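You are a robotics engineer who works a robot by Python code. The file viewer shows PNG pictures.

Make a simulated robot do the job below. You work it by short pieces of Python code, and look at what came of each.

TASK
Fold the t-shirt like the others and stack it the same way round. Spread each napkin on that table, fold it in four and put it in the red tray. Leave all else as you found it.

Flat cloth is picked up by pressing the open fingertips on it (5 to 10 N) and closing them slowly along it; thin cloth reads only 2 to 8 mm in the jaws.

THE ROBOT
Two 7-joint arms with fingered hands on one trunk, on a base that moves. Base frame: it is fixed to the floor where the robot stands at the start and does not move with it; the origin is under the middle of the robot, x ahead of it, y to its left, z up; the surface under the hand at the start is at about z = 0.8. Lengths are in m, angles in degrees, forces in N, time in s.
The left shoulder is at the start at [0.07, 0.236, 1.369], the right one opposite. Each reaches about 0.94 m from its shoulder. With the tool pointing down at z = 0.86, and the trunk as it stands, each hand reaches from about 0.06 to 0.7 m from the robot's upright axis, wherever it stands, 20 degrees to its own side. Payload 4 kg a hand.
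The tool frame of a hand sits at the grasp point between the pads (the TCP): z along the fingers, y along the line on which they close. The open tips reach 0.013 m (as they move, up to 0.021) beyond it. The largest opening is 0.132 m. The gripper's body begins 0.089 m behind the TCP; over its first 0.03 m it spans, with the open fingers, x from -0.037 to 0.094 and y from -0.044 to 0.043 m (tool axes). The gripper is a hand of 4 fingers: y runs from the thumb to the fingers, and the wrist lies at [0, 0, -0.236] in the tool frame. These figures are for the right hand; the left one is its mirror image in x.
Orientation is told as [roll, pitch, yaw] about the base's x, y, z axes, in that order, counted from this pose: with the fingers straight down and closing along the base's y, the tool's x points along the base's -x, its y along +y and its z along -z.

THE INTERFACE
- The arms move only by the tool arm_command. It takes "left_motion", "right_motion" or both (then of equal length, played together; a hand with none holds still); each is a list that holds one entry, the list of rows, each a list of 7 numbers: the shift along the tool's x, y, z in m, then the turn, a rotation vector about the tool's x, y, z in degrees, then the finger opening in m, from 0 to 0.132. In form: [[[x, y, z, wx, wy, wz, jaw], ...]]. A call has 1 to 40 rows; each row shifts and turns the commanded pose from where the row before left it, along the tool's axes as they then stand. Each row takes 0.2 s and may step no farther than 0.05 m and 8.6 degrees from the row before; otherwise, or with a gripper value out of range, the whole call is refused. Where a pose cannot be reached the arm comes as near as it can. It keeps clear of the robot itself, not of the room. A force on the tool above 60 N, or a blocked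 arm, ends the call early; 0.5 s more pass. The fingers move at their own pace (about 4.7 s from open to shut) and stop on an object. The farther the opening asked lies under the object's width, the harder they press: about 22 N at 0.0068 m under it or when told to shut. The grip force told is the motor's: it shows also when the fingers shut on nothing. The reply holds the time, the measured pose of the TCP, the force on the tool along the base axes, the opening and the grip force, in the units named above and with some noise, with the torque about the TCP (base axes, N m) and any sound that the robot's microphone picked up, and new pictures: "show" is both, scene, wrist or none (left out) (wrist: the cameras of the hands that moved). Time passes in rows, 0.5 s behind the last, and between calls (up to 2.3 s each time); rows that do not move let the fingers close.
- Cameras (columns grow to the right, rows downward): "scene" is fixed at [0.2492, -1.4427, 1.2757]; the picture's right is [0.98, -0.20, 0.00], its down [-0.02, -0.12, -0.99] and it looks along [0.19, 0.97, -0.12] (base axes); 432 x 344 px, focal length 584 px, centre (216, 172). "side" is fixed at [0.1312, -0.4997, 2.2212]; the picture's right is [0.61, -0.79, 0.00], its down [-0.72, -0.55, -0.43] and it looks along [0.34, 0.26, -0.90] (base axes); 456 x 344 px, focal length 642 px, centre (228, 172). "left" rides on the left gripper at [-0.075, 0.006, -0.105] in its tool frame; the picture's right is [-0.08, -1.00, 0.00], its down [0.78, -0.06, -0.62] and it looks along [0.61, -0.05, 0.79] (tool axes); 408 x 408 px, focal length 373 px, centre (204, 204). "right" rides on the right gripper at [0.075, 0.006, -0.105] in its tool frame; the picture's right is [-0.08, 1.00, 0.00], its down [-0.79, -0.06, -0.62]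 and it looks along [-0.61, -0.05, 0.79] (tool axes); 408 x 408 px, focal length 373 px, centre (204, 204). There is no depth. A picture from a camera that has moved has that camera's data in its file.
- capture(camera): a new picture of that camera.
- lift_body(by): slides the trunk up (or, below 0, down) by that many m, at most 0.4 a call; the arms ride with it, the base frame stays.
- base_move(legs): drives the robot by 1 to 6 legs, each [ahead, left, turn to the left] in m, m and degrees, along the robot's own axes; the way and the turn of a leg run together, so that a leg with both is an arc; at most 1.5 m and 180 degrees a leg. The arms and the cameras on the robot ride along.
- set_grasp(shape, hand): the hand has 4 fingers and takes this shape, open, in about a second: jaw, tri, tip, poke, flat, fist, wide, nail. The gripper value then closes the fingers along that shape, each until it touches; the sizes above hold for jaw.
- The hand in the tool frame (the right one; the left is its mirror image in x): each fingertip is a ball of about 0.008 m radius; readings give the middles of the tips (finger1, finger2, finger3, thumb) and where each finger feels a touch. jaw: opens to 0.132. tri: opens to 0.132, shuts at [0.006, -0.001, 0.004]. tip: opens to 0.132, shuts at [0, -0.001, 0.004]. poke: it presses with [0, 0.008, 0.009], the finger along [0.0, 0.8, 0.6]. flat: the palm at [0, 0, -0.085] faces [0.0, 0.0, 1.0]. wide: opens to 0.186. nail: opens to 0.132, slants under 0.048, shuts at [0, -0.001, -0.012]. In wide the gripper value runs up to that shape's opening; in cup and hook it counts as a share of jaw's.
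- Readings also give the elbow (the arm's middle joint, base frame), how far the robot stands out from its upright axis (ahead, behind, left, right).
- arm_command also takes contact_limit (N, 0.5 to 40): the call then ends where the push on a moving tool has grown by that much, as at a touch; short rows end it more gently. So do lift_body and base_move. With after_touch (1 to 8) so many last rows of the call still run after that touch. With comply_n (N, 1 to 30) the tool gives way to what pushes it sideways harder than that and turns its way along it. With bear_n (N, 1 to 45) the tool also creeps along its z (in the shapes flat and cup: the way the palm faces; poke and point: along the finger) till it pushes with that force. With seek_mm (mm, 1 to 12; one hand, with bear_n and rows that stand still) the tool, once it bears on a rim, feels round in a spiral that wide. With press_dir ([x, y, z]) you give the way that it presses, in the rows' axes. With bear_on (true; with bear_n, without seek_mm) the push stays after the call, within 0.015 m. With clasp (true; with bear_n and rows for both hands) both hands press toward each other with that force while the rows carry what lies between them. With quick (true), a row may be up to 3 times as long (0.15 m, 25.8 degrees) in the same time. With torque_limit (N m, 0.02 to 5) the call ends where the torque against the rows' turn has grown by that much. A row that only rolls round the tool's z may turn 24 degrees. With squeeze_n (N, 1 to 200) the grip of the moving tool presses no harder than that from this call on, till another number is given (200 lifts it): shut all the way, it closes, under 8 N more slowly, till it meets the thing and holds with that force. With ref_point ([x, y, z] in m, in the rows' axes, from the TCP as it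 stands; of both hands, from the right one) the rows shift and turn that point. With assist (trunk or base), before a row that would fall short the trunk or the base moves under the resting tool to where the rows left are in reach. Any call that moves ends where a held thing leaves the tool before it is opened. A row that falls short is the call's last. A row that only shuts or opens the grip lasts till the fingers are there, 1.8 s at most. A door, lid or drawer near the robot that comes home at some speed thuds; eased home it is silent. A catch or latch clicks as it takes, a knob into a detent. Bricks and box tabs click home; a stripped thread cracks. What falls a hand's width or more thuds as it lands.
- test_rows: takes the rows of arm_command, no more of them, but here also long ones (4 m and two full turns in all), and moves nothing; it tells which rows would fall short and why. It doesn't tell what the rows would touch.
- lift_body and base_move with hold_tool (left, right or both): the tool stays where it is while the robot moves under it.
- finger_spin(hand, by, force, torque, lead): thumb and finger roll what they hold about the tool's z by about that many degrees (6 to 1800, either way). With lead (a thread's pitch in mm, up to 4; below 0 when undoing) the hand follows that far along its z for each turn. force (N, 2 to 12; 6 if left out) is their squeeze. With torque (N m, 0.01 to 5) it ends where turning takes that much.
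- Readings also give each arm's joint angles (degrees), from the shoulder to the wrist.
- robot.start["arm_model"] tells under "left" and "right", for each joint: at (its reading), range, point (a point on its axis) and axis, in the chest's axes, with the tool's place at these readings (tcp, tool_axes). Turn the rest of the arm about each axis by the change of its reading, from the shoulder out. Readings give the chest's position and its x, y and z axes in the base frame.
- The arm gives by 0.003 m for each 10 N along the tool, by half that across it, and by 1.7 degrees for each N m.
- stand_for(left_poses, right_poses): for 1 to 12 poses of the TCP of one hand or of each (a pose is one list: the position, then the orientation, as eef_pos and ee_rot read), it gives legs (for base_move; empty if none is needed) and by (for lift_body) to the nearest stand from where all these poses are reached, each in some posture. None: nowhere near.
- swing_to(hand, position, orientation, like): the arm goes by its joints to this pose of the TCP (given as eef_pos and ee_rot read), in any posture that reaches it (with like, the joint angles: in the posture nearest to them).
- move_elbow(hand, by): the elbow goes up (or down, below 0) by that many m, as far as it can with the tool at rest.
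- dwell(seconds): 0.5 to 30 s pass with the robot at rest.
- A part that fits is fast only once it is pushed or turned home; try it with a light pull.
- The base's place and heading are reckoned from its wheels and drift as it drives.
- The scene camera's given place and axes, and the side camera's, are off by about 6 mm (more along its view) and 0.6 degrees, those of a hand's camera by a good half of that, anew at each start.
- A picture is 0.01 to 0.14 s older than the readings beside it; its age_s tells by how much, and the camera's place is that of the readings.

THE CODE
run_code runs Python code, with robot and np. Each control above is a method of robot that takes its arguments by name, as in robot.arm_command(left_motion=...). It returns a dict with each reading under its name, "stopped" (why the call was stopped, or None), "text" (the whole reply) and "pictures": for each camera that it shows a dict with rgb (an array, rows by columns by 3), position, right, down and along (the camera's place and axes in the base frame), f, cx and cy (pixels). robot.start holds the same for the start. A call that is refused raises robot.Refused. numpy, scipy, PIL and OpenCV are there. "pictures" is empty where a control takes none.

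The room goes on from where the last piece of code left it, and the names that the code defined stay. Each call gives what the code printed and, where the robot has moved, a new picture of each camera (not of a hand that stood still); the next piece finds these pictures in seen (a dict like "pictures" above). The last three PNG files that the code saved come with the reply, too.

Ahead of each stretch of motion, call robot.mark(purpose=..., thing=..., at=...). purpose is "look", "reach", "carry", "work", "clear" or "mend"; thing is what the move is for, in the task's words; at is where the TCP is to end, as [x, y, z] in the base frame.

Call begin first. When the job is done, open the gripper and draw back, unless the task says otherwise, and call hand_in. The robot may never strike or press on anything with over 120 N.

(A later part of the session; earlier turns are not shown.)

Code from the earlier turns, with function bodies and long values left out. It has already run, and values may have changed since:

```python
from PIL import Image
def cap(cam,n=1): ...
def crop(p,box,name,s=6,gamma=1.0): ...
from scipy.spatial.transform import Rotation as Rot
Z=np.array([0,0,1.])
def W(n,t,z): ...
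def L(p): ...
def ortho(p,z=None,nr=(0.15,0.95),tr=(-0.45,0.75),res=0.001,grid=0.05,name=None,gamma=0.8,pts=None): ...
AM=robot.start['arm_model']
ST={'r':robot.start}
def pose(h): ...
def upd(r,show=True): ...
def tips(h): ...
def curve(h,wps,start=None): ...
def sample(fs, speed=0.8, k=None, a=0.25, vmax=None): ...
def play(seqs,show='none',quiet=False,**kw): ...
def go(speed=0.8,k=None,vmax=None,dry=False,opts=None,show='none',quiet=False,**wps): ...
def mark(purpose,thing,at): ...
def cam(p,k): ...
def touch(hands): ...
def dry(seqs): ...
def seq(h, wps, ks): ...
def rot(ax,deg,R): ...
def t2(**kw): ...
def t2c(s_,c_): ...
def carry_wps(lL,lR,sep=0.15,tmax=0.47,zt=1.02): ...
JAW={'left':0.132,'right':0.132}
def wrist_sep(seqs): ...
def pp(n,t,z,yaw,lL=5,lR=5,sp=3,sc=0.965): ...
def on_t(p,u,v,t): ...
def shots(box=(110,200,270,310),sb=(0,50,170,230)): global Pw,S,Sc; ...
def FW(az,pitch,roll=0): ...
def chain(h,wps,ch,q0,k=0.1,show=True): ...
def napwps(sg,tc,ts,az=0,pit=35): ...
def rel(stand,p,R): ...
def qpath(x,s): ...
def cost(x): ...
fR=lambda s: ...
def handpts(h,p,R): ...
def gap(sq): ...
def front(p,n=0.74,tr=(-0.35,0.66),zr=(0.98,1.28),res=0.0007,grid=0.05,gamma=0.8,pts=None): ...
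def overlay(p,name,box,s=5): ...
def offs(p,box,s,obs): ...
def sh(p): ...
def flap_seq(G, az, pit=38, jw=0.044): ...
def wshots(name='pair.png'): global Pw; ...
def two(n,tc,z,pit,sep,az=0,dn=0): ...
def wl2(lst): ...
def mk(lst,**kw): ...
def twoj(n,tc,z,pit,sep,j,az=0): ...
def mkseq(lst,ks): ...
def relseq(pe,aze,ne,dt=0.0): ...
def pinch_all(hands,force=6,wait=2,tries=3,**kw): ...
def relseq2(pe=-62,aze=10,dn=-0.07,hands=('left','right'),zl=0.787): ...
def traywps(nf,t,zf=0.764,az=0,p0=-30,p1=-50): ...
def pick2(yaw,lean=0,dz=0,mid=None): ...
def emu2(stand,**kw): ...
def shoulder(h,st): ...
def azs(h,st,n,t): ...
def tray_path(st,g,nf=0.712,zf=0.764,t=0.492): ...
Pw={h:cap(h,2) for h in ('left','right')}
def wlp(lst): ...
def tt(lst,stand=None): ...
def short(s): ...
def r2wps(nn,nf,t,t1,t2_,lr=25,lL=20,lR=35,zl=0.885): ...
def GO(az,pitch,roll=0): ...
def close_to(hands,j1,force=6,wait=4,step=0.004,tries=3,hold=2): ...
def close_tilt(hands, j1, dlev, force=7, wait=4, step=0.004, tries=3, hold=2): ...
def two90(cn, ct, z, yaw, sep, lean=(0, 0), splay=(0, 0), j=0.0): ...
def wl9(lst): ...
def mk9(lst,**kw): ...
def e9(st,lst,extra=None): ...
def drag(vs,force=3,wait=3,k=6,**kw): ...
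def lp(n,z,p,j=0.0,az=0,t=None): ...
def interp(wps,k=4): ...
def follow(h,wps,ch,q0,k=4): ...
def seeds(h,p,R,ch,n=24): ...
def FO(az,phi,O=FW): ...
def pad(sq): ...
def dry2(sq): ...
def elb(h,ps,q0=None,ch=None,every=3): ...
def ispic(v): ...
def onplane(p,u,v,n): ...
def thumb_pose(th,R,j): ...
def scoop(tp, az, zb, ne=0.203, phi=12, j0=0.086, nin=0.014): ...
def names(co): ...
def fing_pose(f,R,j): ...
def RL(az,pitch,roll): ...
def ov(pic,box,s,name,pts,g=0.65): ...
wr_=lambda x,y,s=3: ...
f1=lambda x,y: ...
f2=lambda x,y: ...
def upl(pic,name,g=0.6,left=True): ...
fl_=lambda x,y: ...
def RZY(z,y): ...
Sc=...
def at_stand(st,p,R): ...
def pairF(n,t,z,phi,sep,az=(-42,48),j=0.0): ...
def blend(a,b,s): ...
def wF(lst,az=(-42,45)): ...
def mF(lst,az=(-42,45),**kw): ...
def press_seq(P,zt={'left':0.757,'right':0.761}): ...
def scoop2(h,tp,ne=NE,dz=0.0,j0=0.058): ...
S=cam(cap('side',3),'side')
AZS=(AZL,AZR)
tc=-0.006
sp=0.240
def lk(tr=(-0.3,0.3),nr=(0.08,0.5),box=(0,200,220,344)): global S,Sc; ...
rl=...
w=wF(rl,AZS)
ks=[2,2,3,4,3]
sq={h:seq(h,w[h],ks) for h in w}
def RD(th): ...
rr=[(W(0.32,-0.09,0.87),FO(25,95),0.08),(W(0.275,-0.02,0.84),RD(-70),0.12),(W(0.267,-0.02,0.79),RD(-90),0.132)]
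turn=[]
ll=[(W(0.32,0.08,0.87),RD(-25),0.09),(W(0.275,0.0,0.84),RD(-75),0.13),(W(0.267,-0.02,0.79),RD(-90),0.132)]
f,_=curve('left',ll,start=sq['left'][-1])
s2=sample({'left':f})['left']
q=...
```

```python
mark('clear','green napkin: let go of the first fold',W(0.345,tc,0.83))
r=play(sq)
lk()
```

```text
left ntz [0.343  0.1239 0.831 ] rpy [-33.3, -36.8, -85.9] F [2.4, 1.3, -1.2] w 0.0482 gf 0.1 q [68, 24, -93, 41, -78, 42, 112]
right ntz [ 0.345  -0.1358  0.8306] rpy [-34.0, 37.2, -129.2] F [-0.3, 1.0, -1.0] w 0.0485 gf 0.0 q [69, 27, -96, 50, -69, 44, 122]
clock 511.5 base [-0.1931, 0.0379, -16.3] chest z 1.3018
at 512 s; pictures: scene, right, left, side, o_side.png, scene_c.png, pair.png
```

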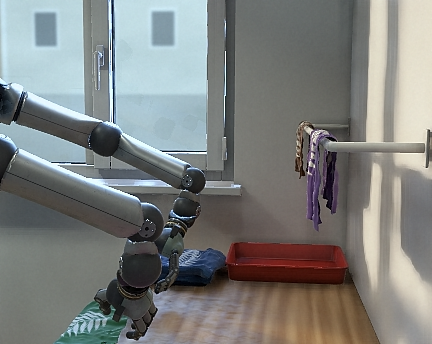

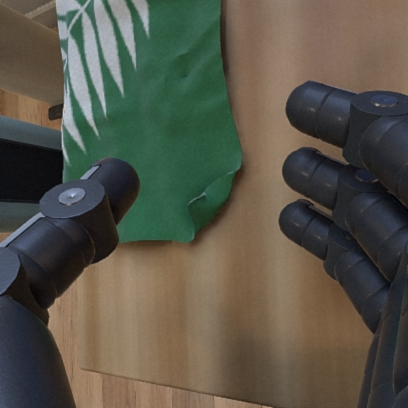

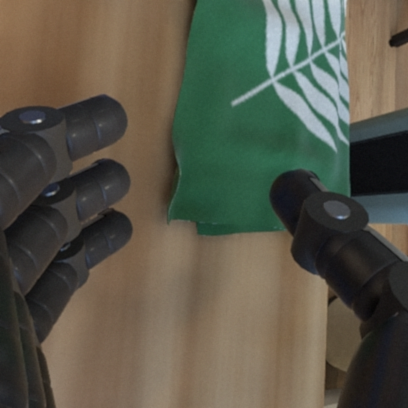

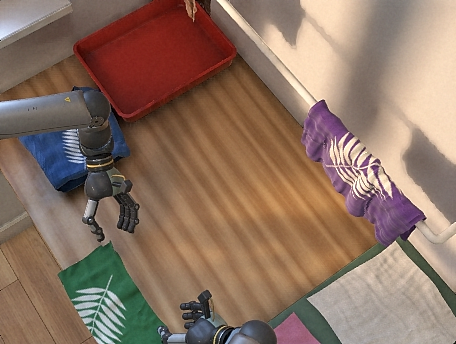

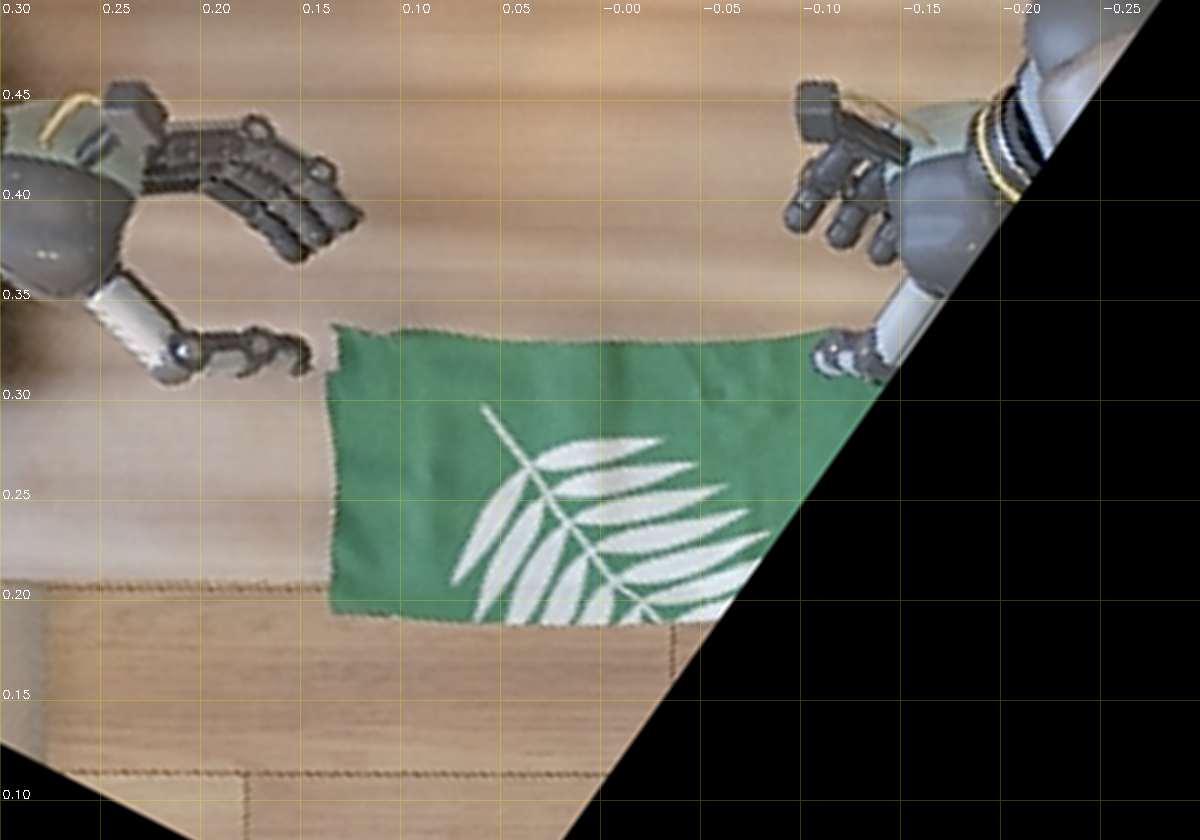

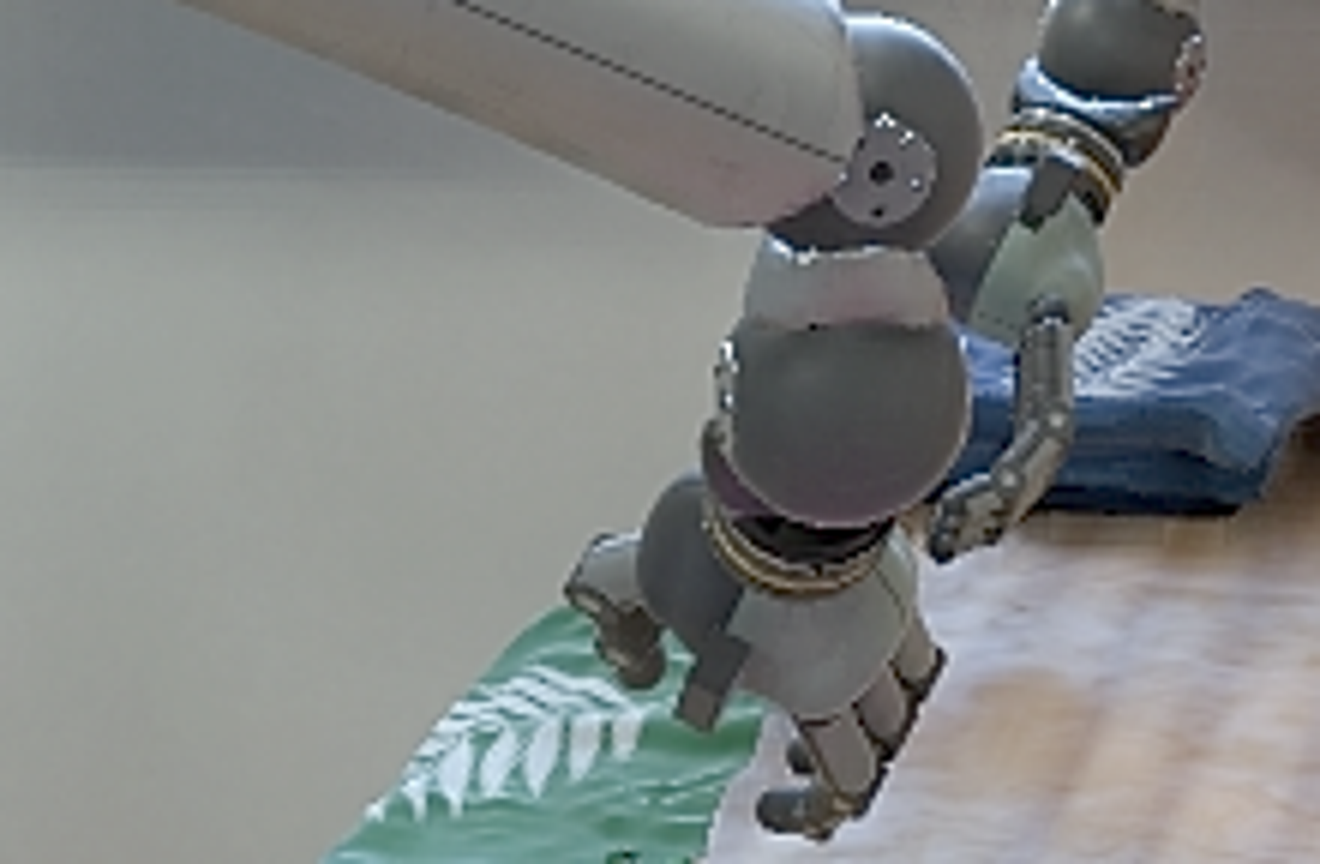

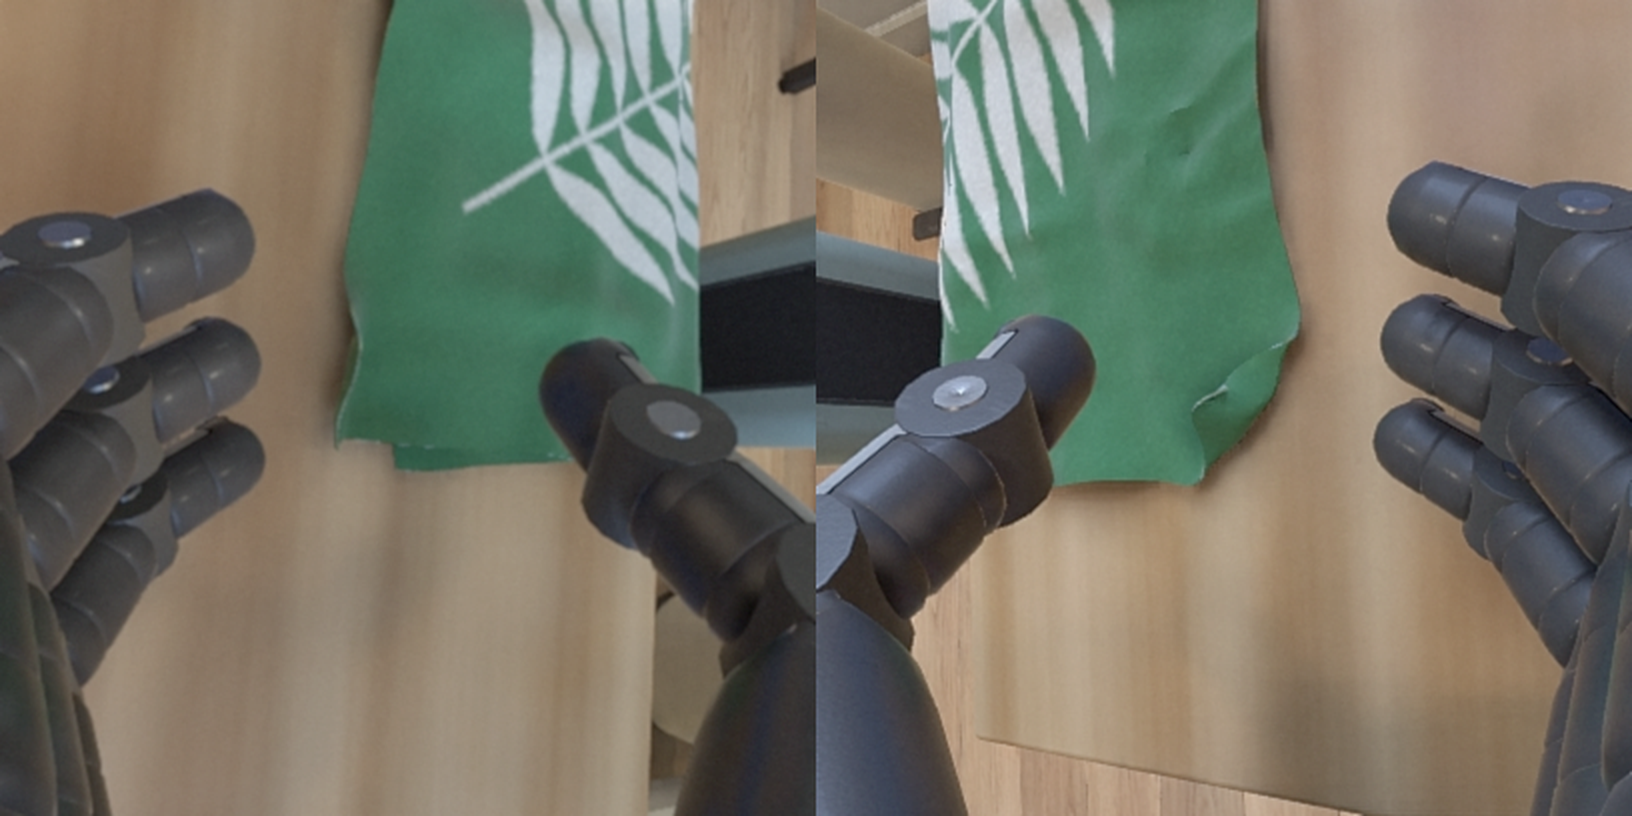

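```python
a=ortho(Pw['right'],z=0.761,tr=(-0.28,0.0),nr=(0.15,0.4),res=0.0004,gamma=0.7,grid=0.025)
b=ortho(Pw['left'],z=0.759,tr=(0.0,0.28),nr=(0.15,0.4),res=0.0004,gamma=0.7,grid=0.025)
Image.fromarray(np.hstack([b,a])).save('o2.png')
crop(Pw['right'],(150,120,270,260),'c1.png',8,0.7)
crop(Sc,(70,300,150,344),'scene_c.png',14,0.7)
```

```text
at 512 s; pictures: o2.png, c1.png, scene_c.png
```

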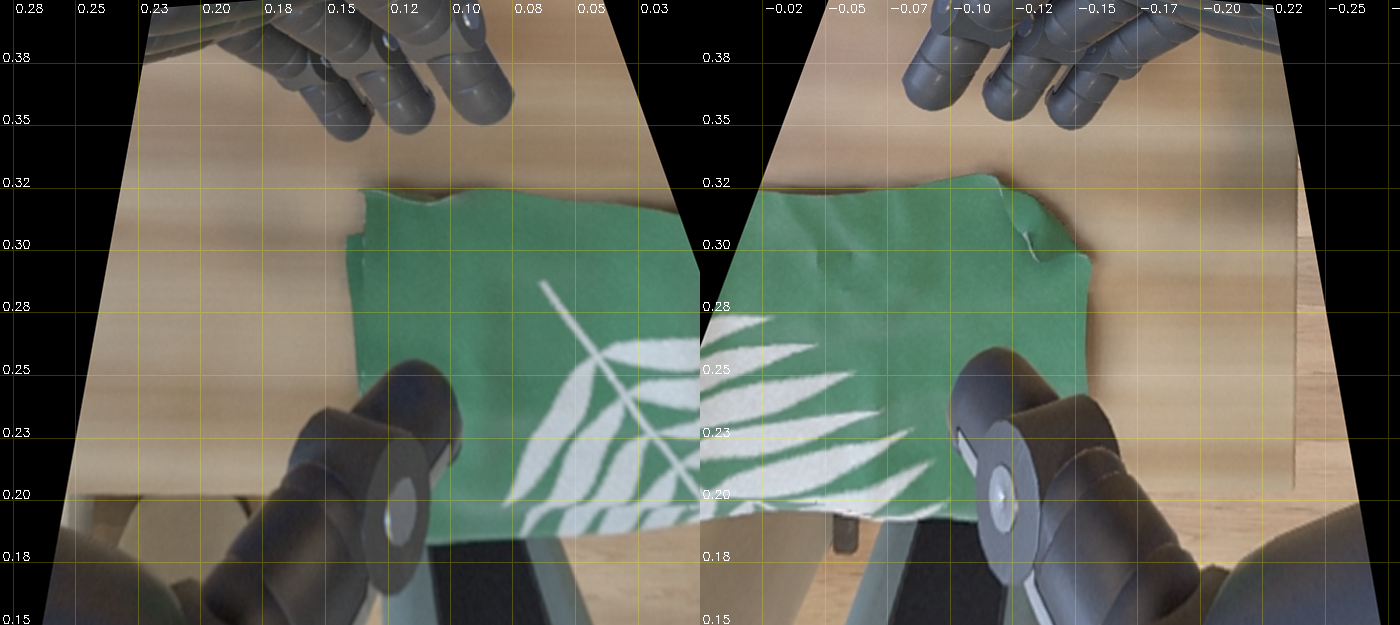

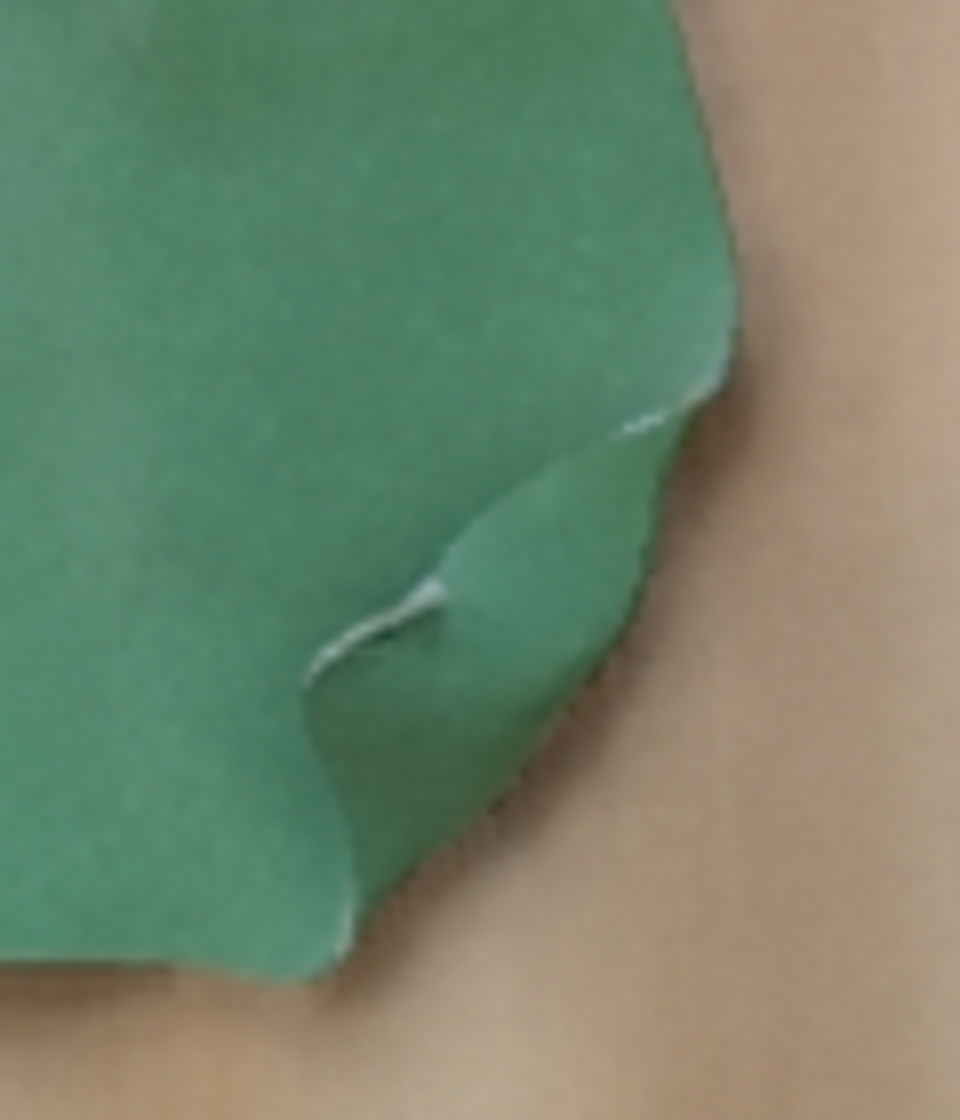

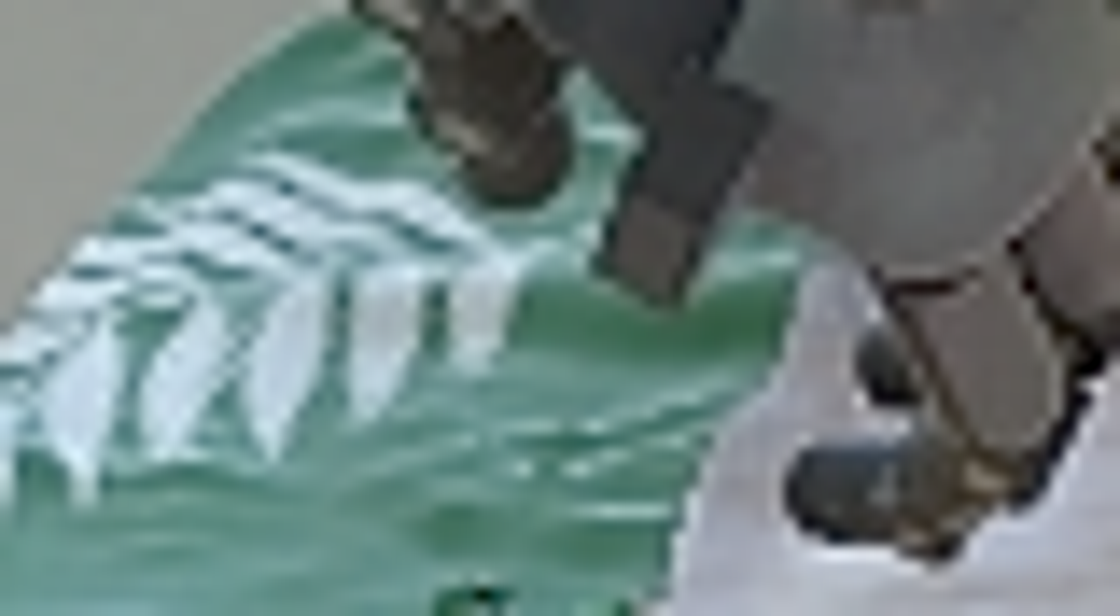

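```python
ll=[(W(0.325,0.09,0.865),RD(-20),0.085),(W(0.28,0.01,0.845),RD(-70),0.12),(W(0.262,-0.02,0.815),RD(-90),0.132)]
rr=[(W(0.30,-0.17,0.87),FO(42,95),0.055),(W(0.19,-0.20,0.865),FO(42,55),0.058),(W(0.15,-0.20,0.82),FO(42,28),0.058)]
sq=sample({'left':curve('left',ll)[0],'right':curve('right',rr)[0]})
print(gap(sq));ok=dry(sq)
if ok:
    mark('reach','green napkin: press to turn it for the second fold',ll[-1][0])
    r=play(sq)
    r=upd(robot.set_grasp(shape='wide',hand='left'));JAW['left']=0.186
    print(r['left_fingertips'],L(tips('left')).round(3))
    lk()
```

```text
0.142
22 every row is in reach
left 
left ntz [ 0.2626 -0.0202  0.8151] rpy [0.2, 0.2, 162.9] F [0.7, 0.3, -0.6] w 0.1317 gf 0.1 q [84, 7, -115, 90, -64, -6, 83]
right ntz [ 0.1516 -0.1999  0.8193] rpy [68.4, 18.3, -68.8] F [1.5, -2.6, -0.9] w 0.0564 gf 0.1 q [18, 70, -100, 114, 41, 8, 58]
clock 517.0 base [-0.1931, 0.0379, -16.3] chest z 1.3021
left ntz [ 0.2624 -0.0203  0.8151] rpy [0.2, 0.2, 162.9] F [0.6, 0.2, -0.5] w 0.1841 gf 0.1 q [84, 7, -115, 90, -64, -6, 83]
right ntz [ 0.1514 -0.1999  0.8193] rpy [68.4, 18.3, -68.8] F [1.6, -2.6, -1.0] w 0.0564 gf 0.1 q [18, 70, -100, 114, 41, 8, 58]
clock 518.0 base [-0.1931, 0.0379, -16.3] chest z 1.3021
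[[-0.0227, 0.1022, -0.0125], [-0.0006, 0.1012, -0.0114], [0.0238, 0.1017, -0.0118], [-0.0001, -0.1012, -0.0139]] [[ 0.24  -0.122  0.828]
 [ 0.262 -0.121  0.827]
 [ 0.286 -0.122  0.827]
 [ 0.262  0.081  0.829]]
at 518 s; pictures: scene, right, left, side, o_side.png, scene_c.png, pair.png
```

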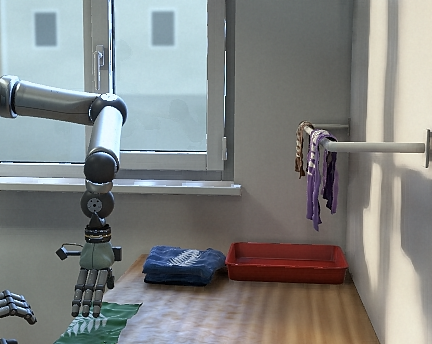

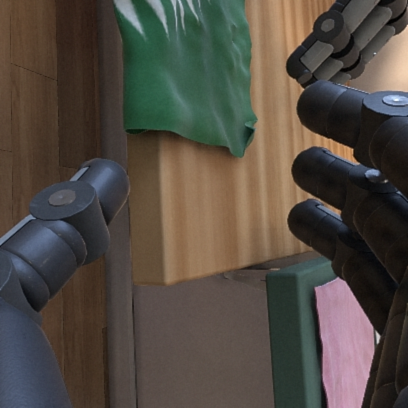

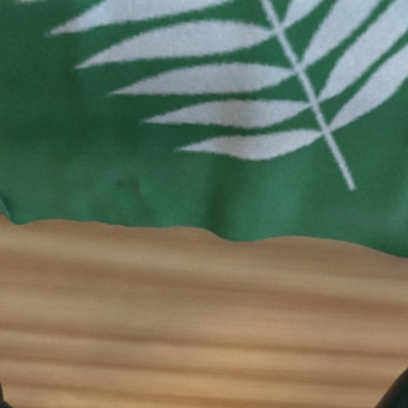

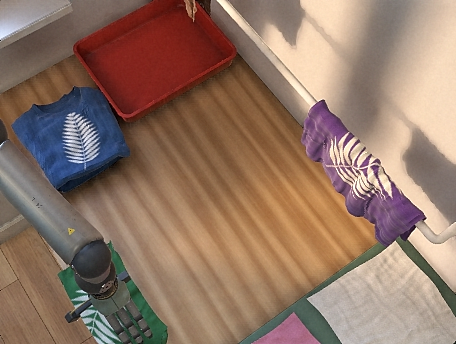

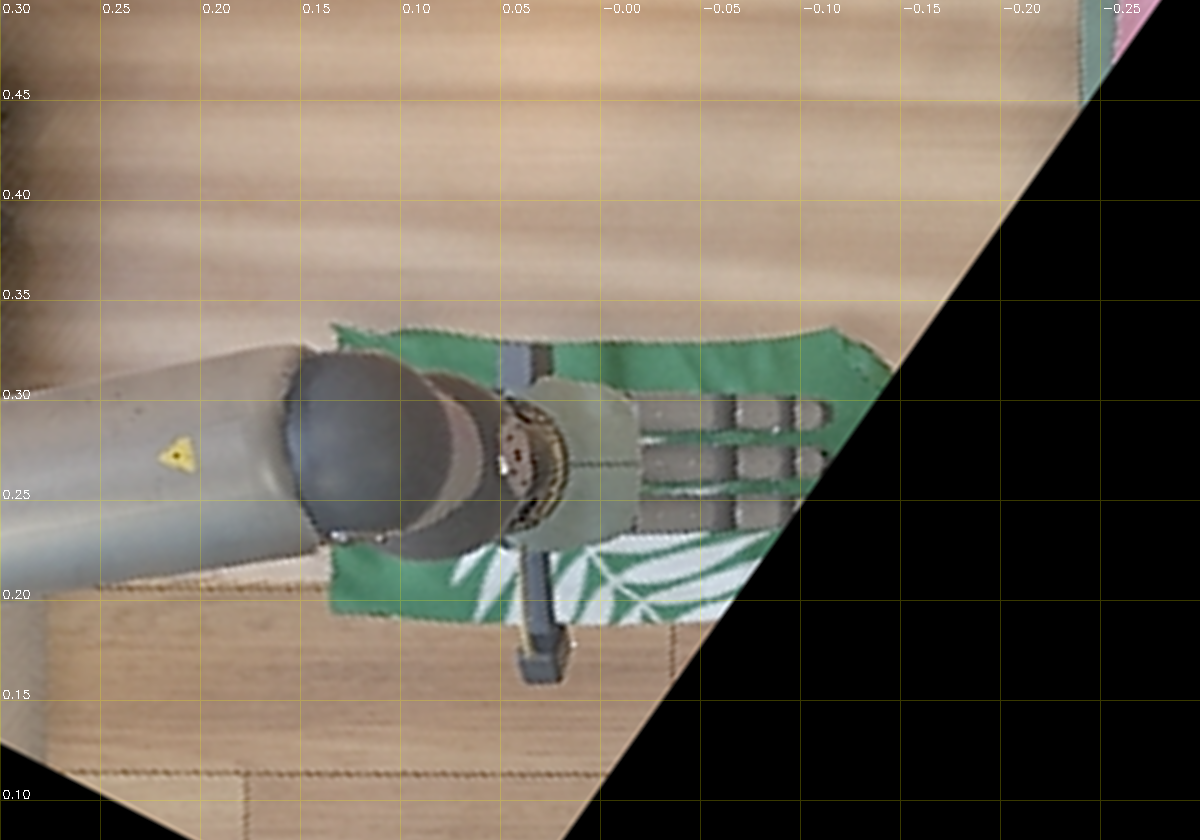

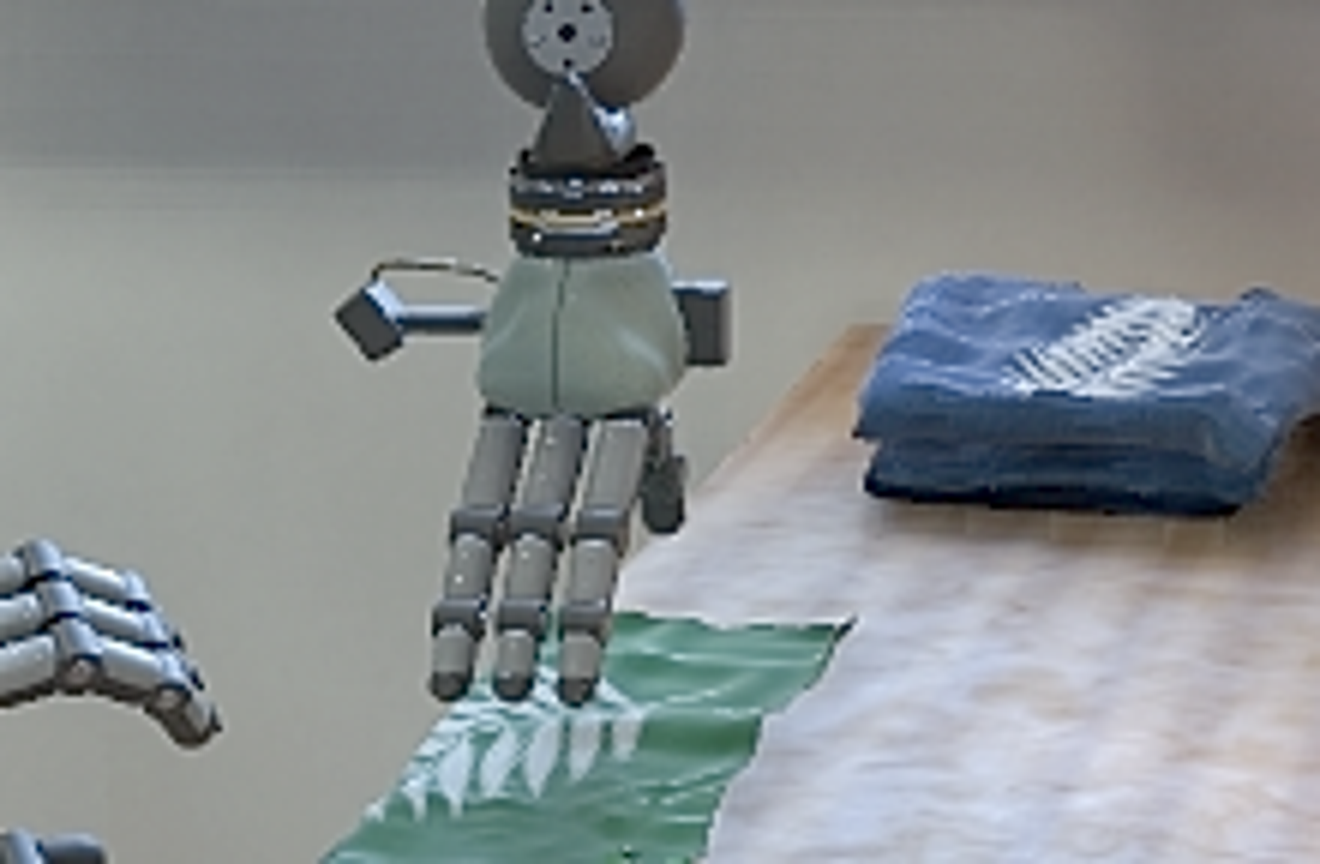

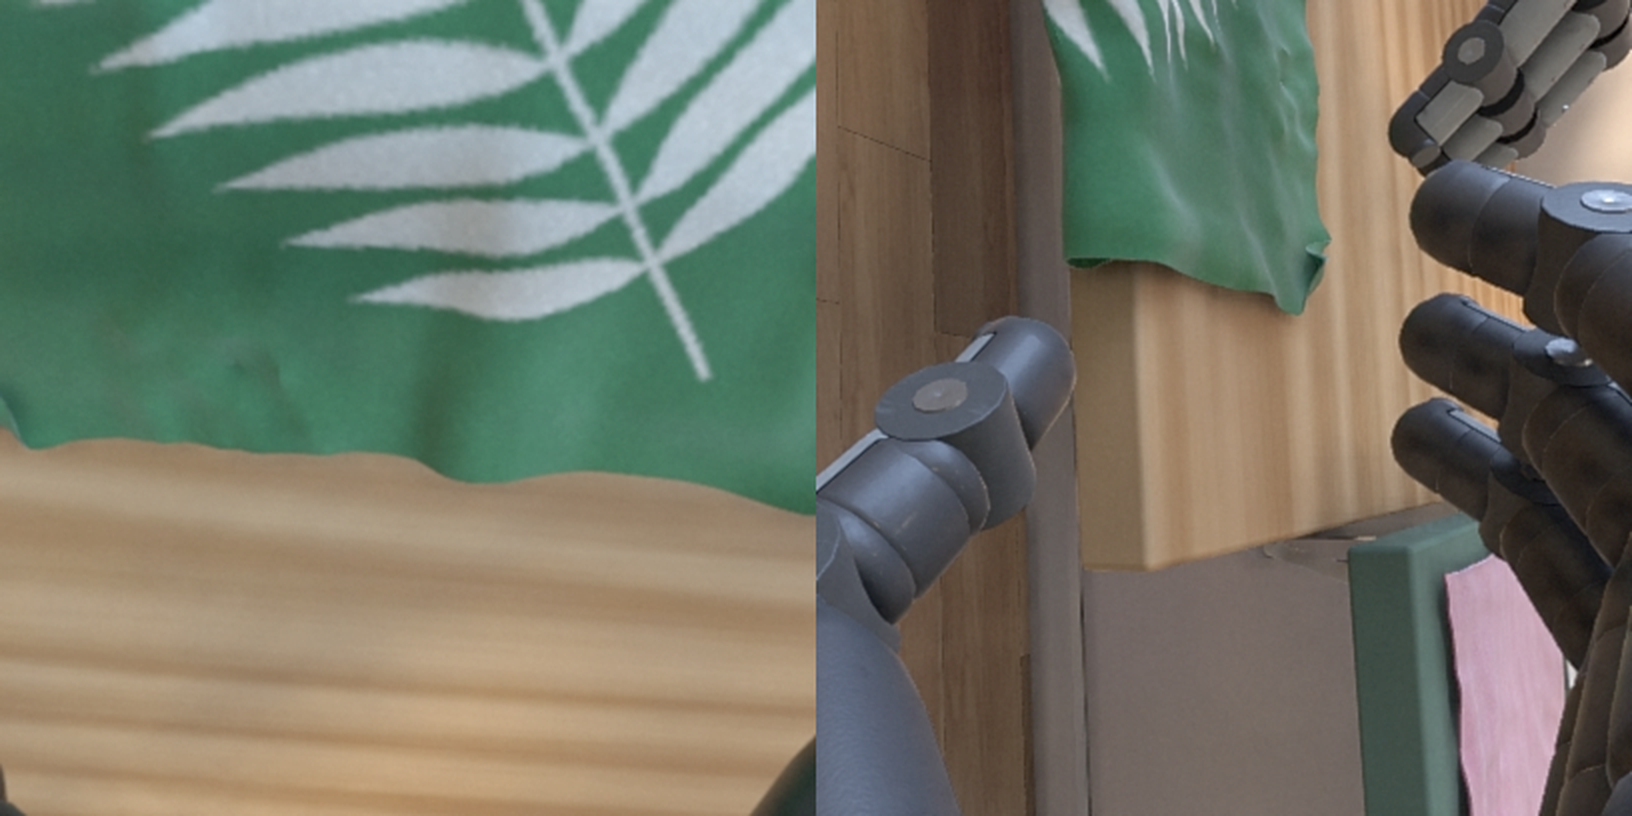

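```python
def tiltx(R,a): return R@Rot.from_euler('x',a,degrees=True).as_matrix()
Rp=tiltx(RD(-90),-0.55)
print([ (Rp@np.array(t))[2].round(4) for t in ST['r']['left_fingertips']])
mark('reach','green napkin: press to turn it',W(0.264,-0.021,0.757))
r=go(left=[(W(0.264,-0.021,0.766),Rp,0.186)],vmax=0.02,quiet=True)
F0=np.array(r['left_force']);Mz0=np.array(r['left_ft_torque'])
r=upd(robot.arm_command(left_motion=[[[0,0,0,0,0,0,0.186]]*7],bear_n=5))
touch(['left']);print(np.array(r['left_force'])-F0,L(np.array(r['left_ft_torque'])-Mz0))
```

```text
[np.float64(0.0135), np.float64(0.0124), np.float64(0.0128), np.float64(0.0129)]
left ntz [ 0.2638 -0.0211  0.7534] rpy [0.4, 0.1, 163.0] F [0.8, 0.1, 0.6] w 0.1858 gf 0.1 q [78, 4, -118, 82, -59, -8, 78]
right ntz [ 0.1513 -0.2     0.8193] rpy [68.4, 18.3, -68.8] F [1.4, -2.6, -0.9] w 0.0564 gf 0.0 q [18, 70, -100, 114, 41, 8, 58]
clock 520.8 base [-0.1931, 0.0379, -16.3] chest z 1.3022
left [] M tool [-0.03  -0.064  0.029] F tool [ 0.7 -0.3 -0.6]
[[ 0.2637 -0.1239  0.7665]
 [ 0.2634  0.0823  0.7702]] [[-0.0005, 0.1029, -0.0124], [-0.0001, -0.1033, -0.0175]]
[ 0.2 -0.6  1.2] [ 0.1044  0.0009 -0.01  ]
at 521 s; pictures: scene, left, side
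```

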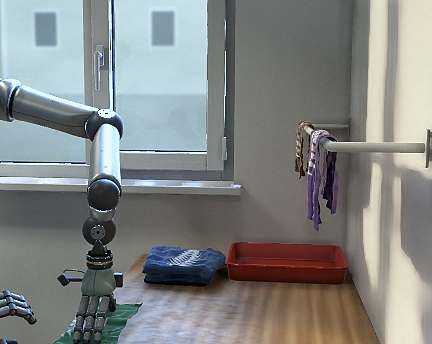

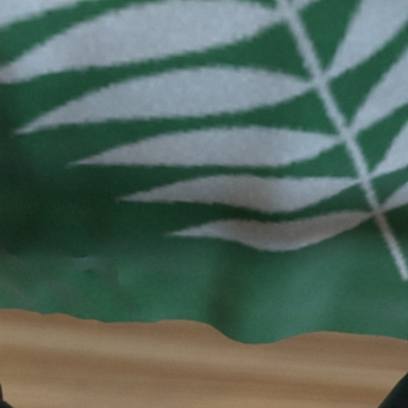

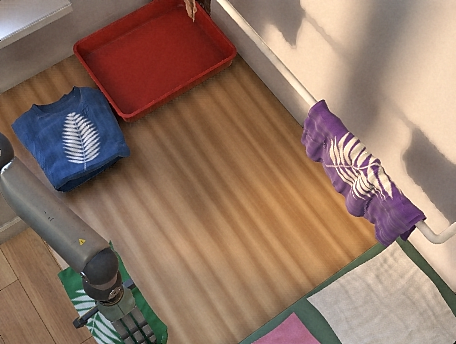

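```python
def turn_seq(path,Rp,half=0.103,vmax=0.016,h='left'):
    z0=L(pose(h)[0])[2];wp=[]
    for th,n,t in path:
        R=rot(Z,th,Rp);y=R[:,1]-Z*(R[:,1]@Z);wp.append((W(n,t,z0)+half*y,R,JAW[h]))
    return sample({h:curve(h,wp)[0]},vmax=vmax)
sq=turn_seq([(6,0.295,0.081),(25,0.315,0.078),(50,0.30,0.072),(75,0.268,0.064),(90,0.24,0.06)],Rp)
p,R=pose('left');sq['left']=[(p,R,0.186)]*3+sq['left']
if dry(sq):
    mark('work','green napkin: turn the strip end-on',sq['left'][-1][0])
    r=play(sq,bear_n=5);touch(['left']);lk(nr=(0.1,0.55))
```

```text
28 every row is in reach
left 
left ntz [0.344  0.0589 0.7521] rpy [0.5, -0.2, -107.7] F [0.5, -0.5, 5.3] w 0.1861 gf 0.1 q [66, 15, -94, 68, -71, -18, 139]
right ntz [ 0.1509 -0.2001  0.8186] rpy [68.4, 18.3, -68.8] F [1.4, -2.7, -0.9] w 0.0564 gf 0.0 q [17, 70, -100, 114, 41, 9, 58]
clock 526.9 base [-0.1931, 0.0379, -16.3] chest z 1.3021
left [] M tool [-0.047 -0.017  0.08 ] F tool [-0.3  0.7 -5.3]
[[0.4477 0.0583 0.7669]
 [0.2405 0.0598 0.7687]] [[0.0002, 0.1039, -0.0139], [-0.0001, -0.1033, -0.0175]]
at 527 s; pictures: scene, left, side, o_side.png, scene_c.png, pair.png
```

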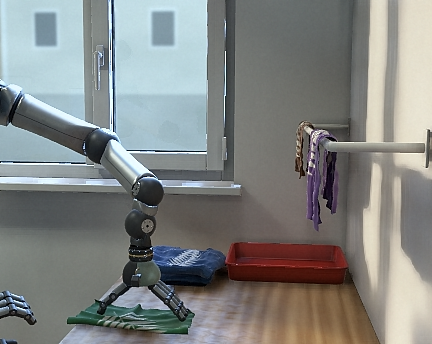

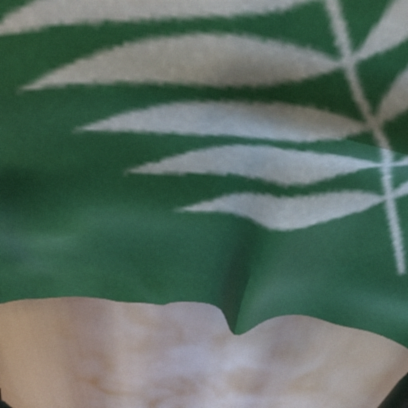

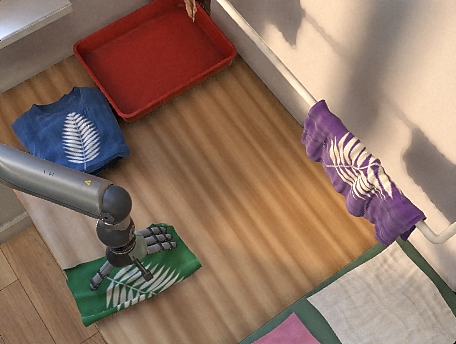

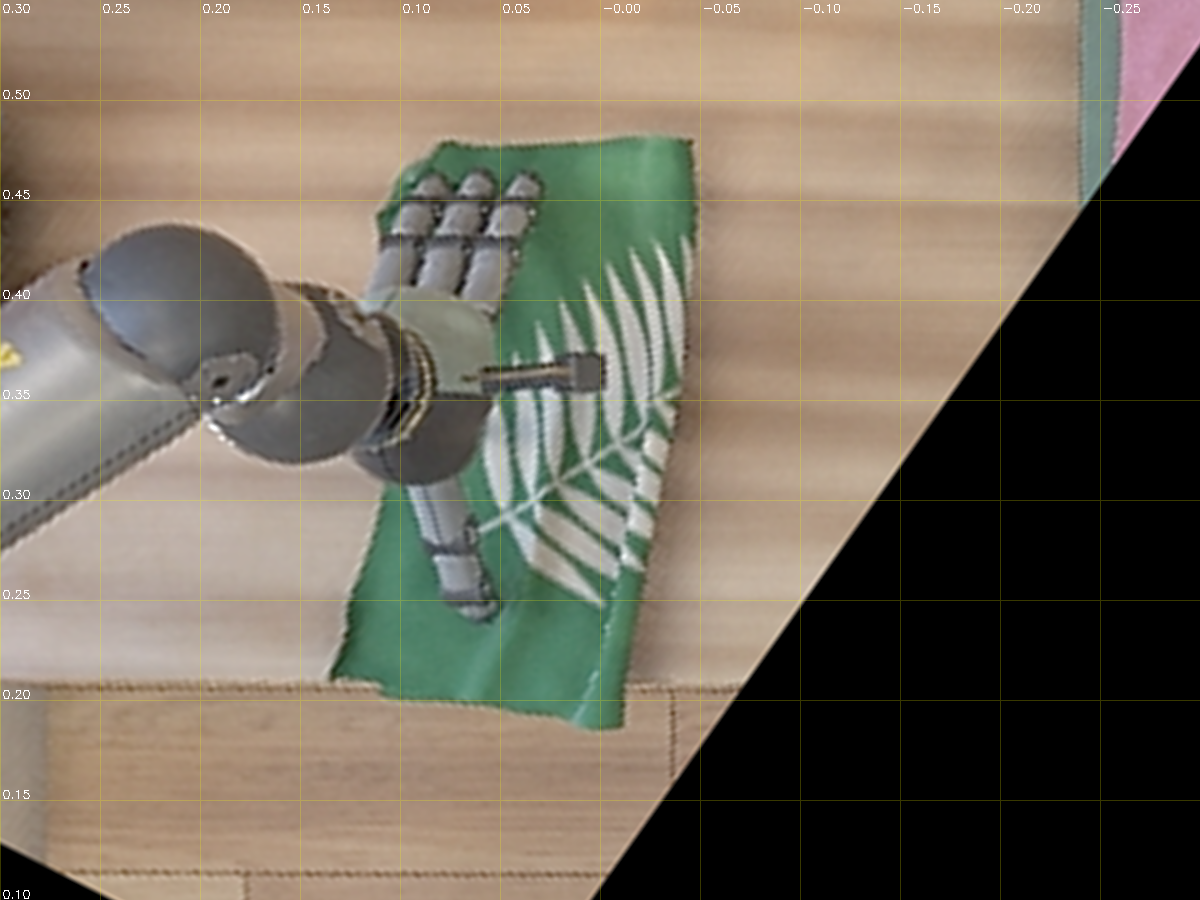

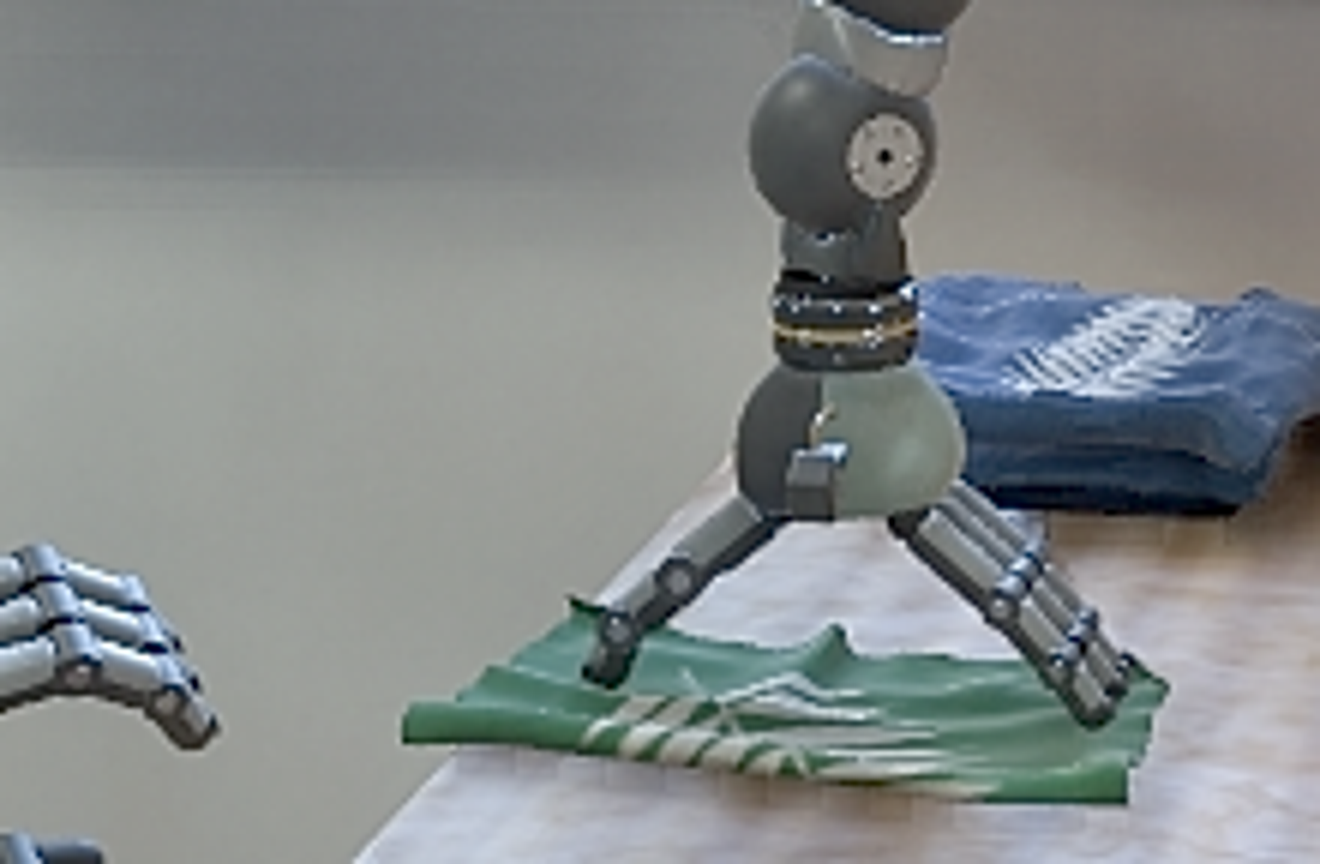

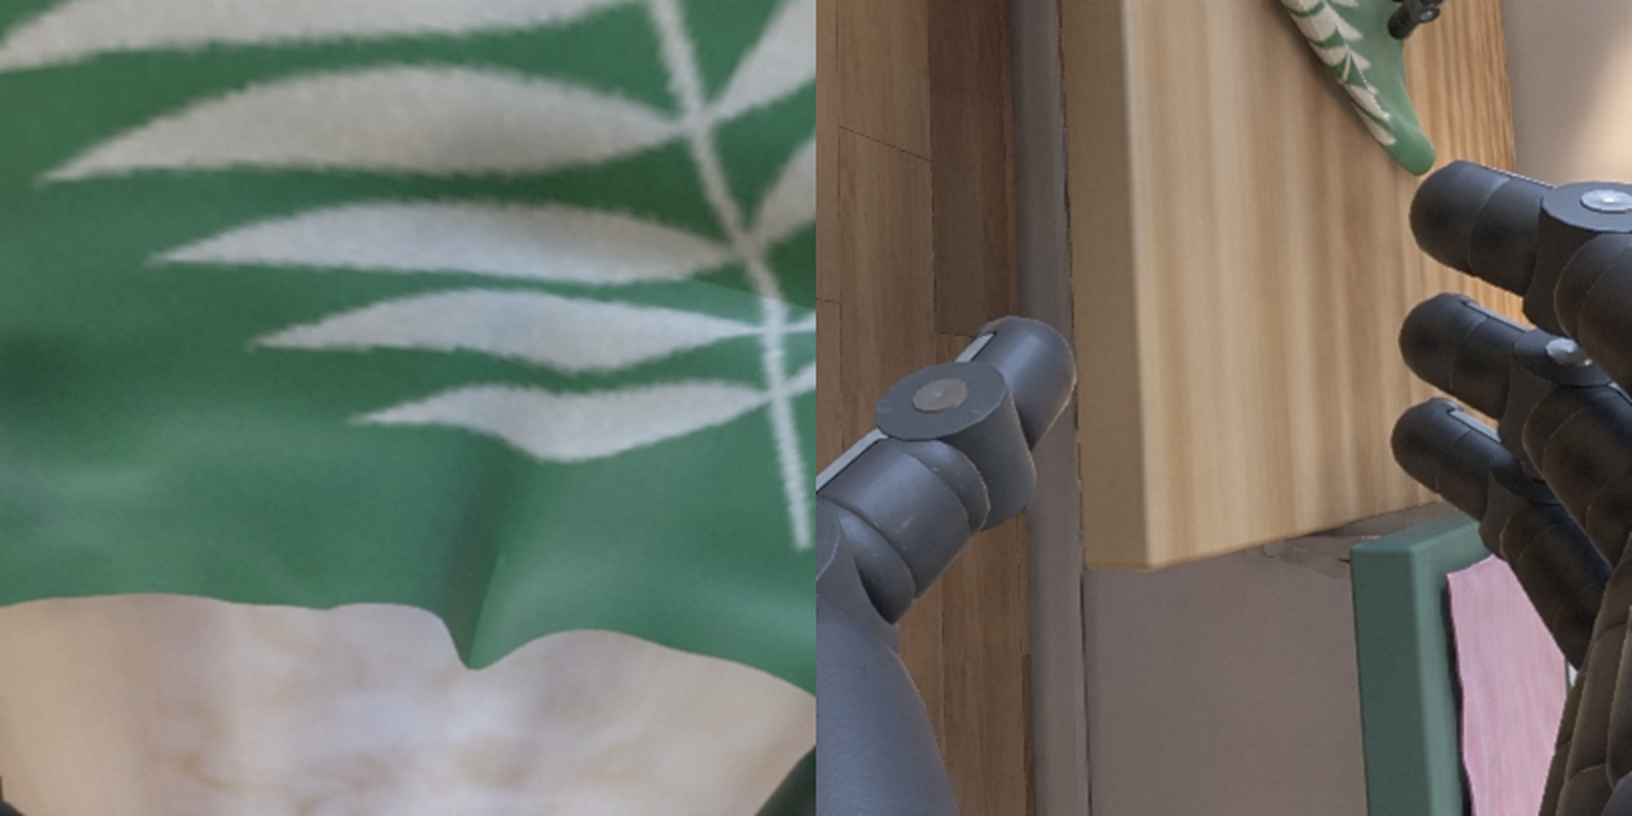

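```python
Rq=pose('left')[1]
sq=turn_seq([(2,0.222,0.057),(4,0.203,0.054)],rot(Z,90,Rp),vmax=0.008)
p,R=pose('left');sq['left']=[(p,R,0.186)]*2+sq['left']
if dry(sq):
    mark('work','green napkin: slide its end over the edge',sq['left'][-1][0])
    r=play(sq,bear_n=6);touch(['left']);lk(nr=(0.1,0.55))
```

```text
8 every row is in reach
left 
left ntz [0.3062 0.0611 0.7529] rpy [0.6, -0.1, -103.0] F [1.9, 0.3, 5.3] w 0.1851 gf 0.1 q [64, 19, -92, 78, -73, -22, 149]
right ntz [ 0.151  -0.2     0.8186] rpy [68.4, 18.3, -68.8] F [1.3, -2.7, -1.0] w 0.0564 gf 0.0 q [18, 70, -100, 114, 41, 9, 58]
clock 529.0 base [-0.1931, 0.0379, -16.3] chest z 1.3021
left [] M tool [ 0.171 -0.061  0.139] F tool [ 0.7  1.8 -5.3]
[[0.4075 0.0683 0.7668]
 [0.2032 0.0533 0.7675]] [[-0.0002, 0.1017, -0.0128], [-0.0002, -0.1032, -0.0157]]
at 530 s; pictures: scene, left, side, o_side.png, scene_c.png, pair.png
```

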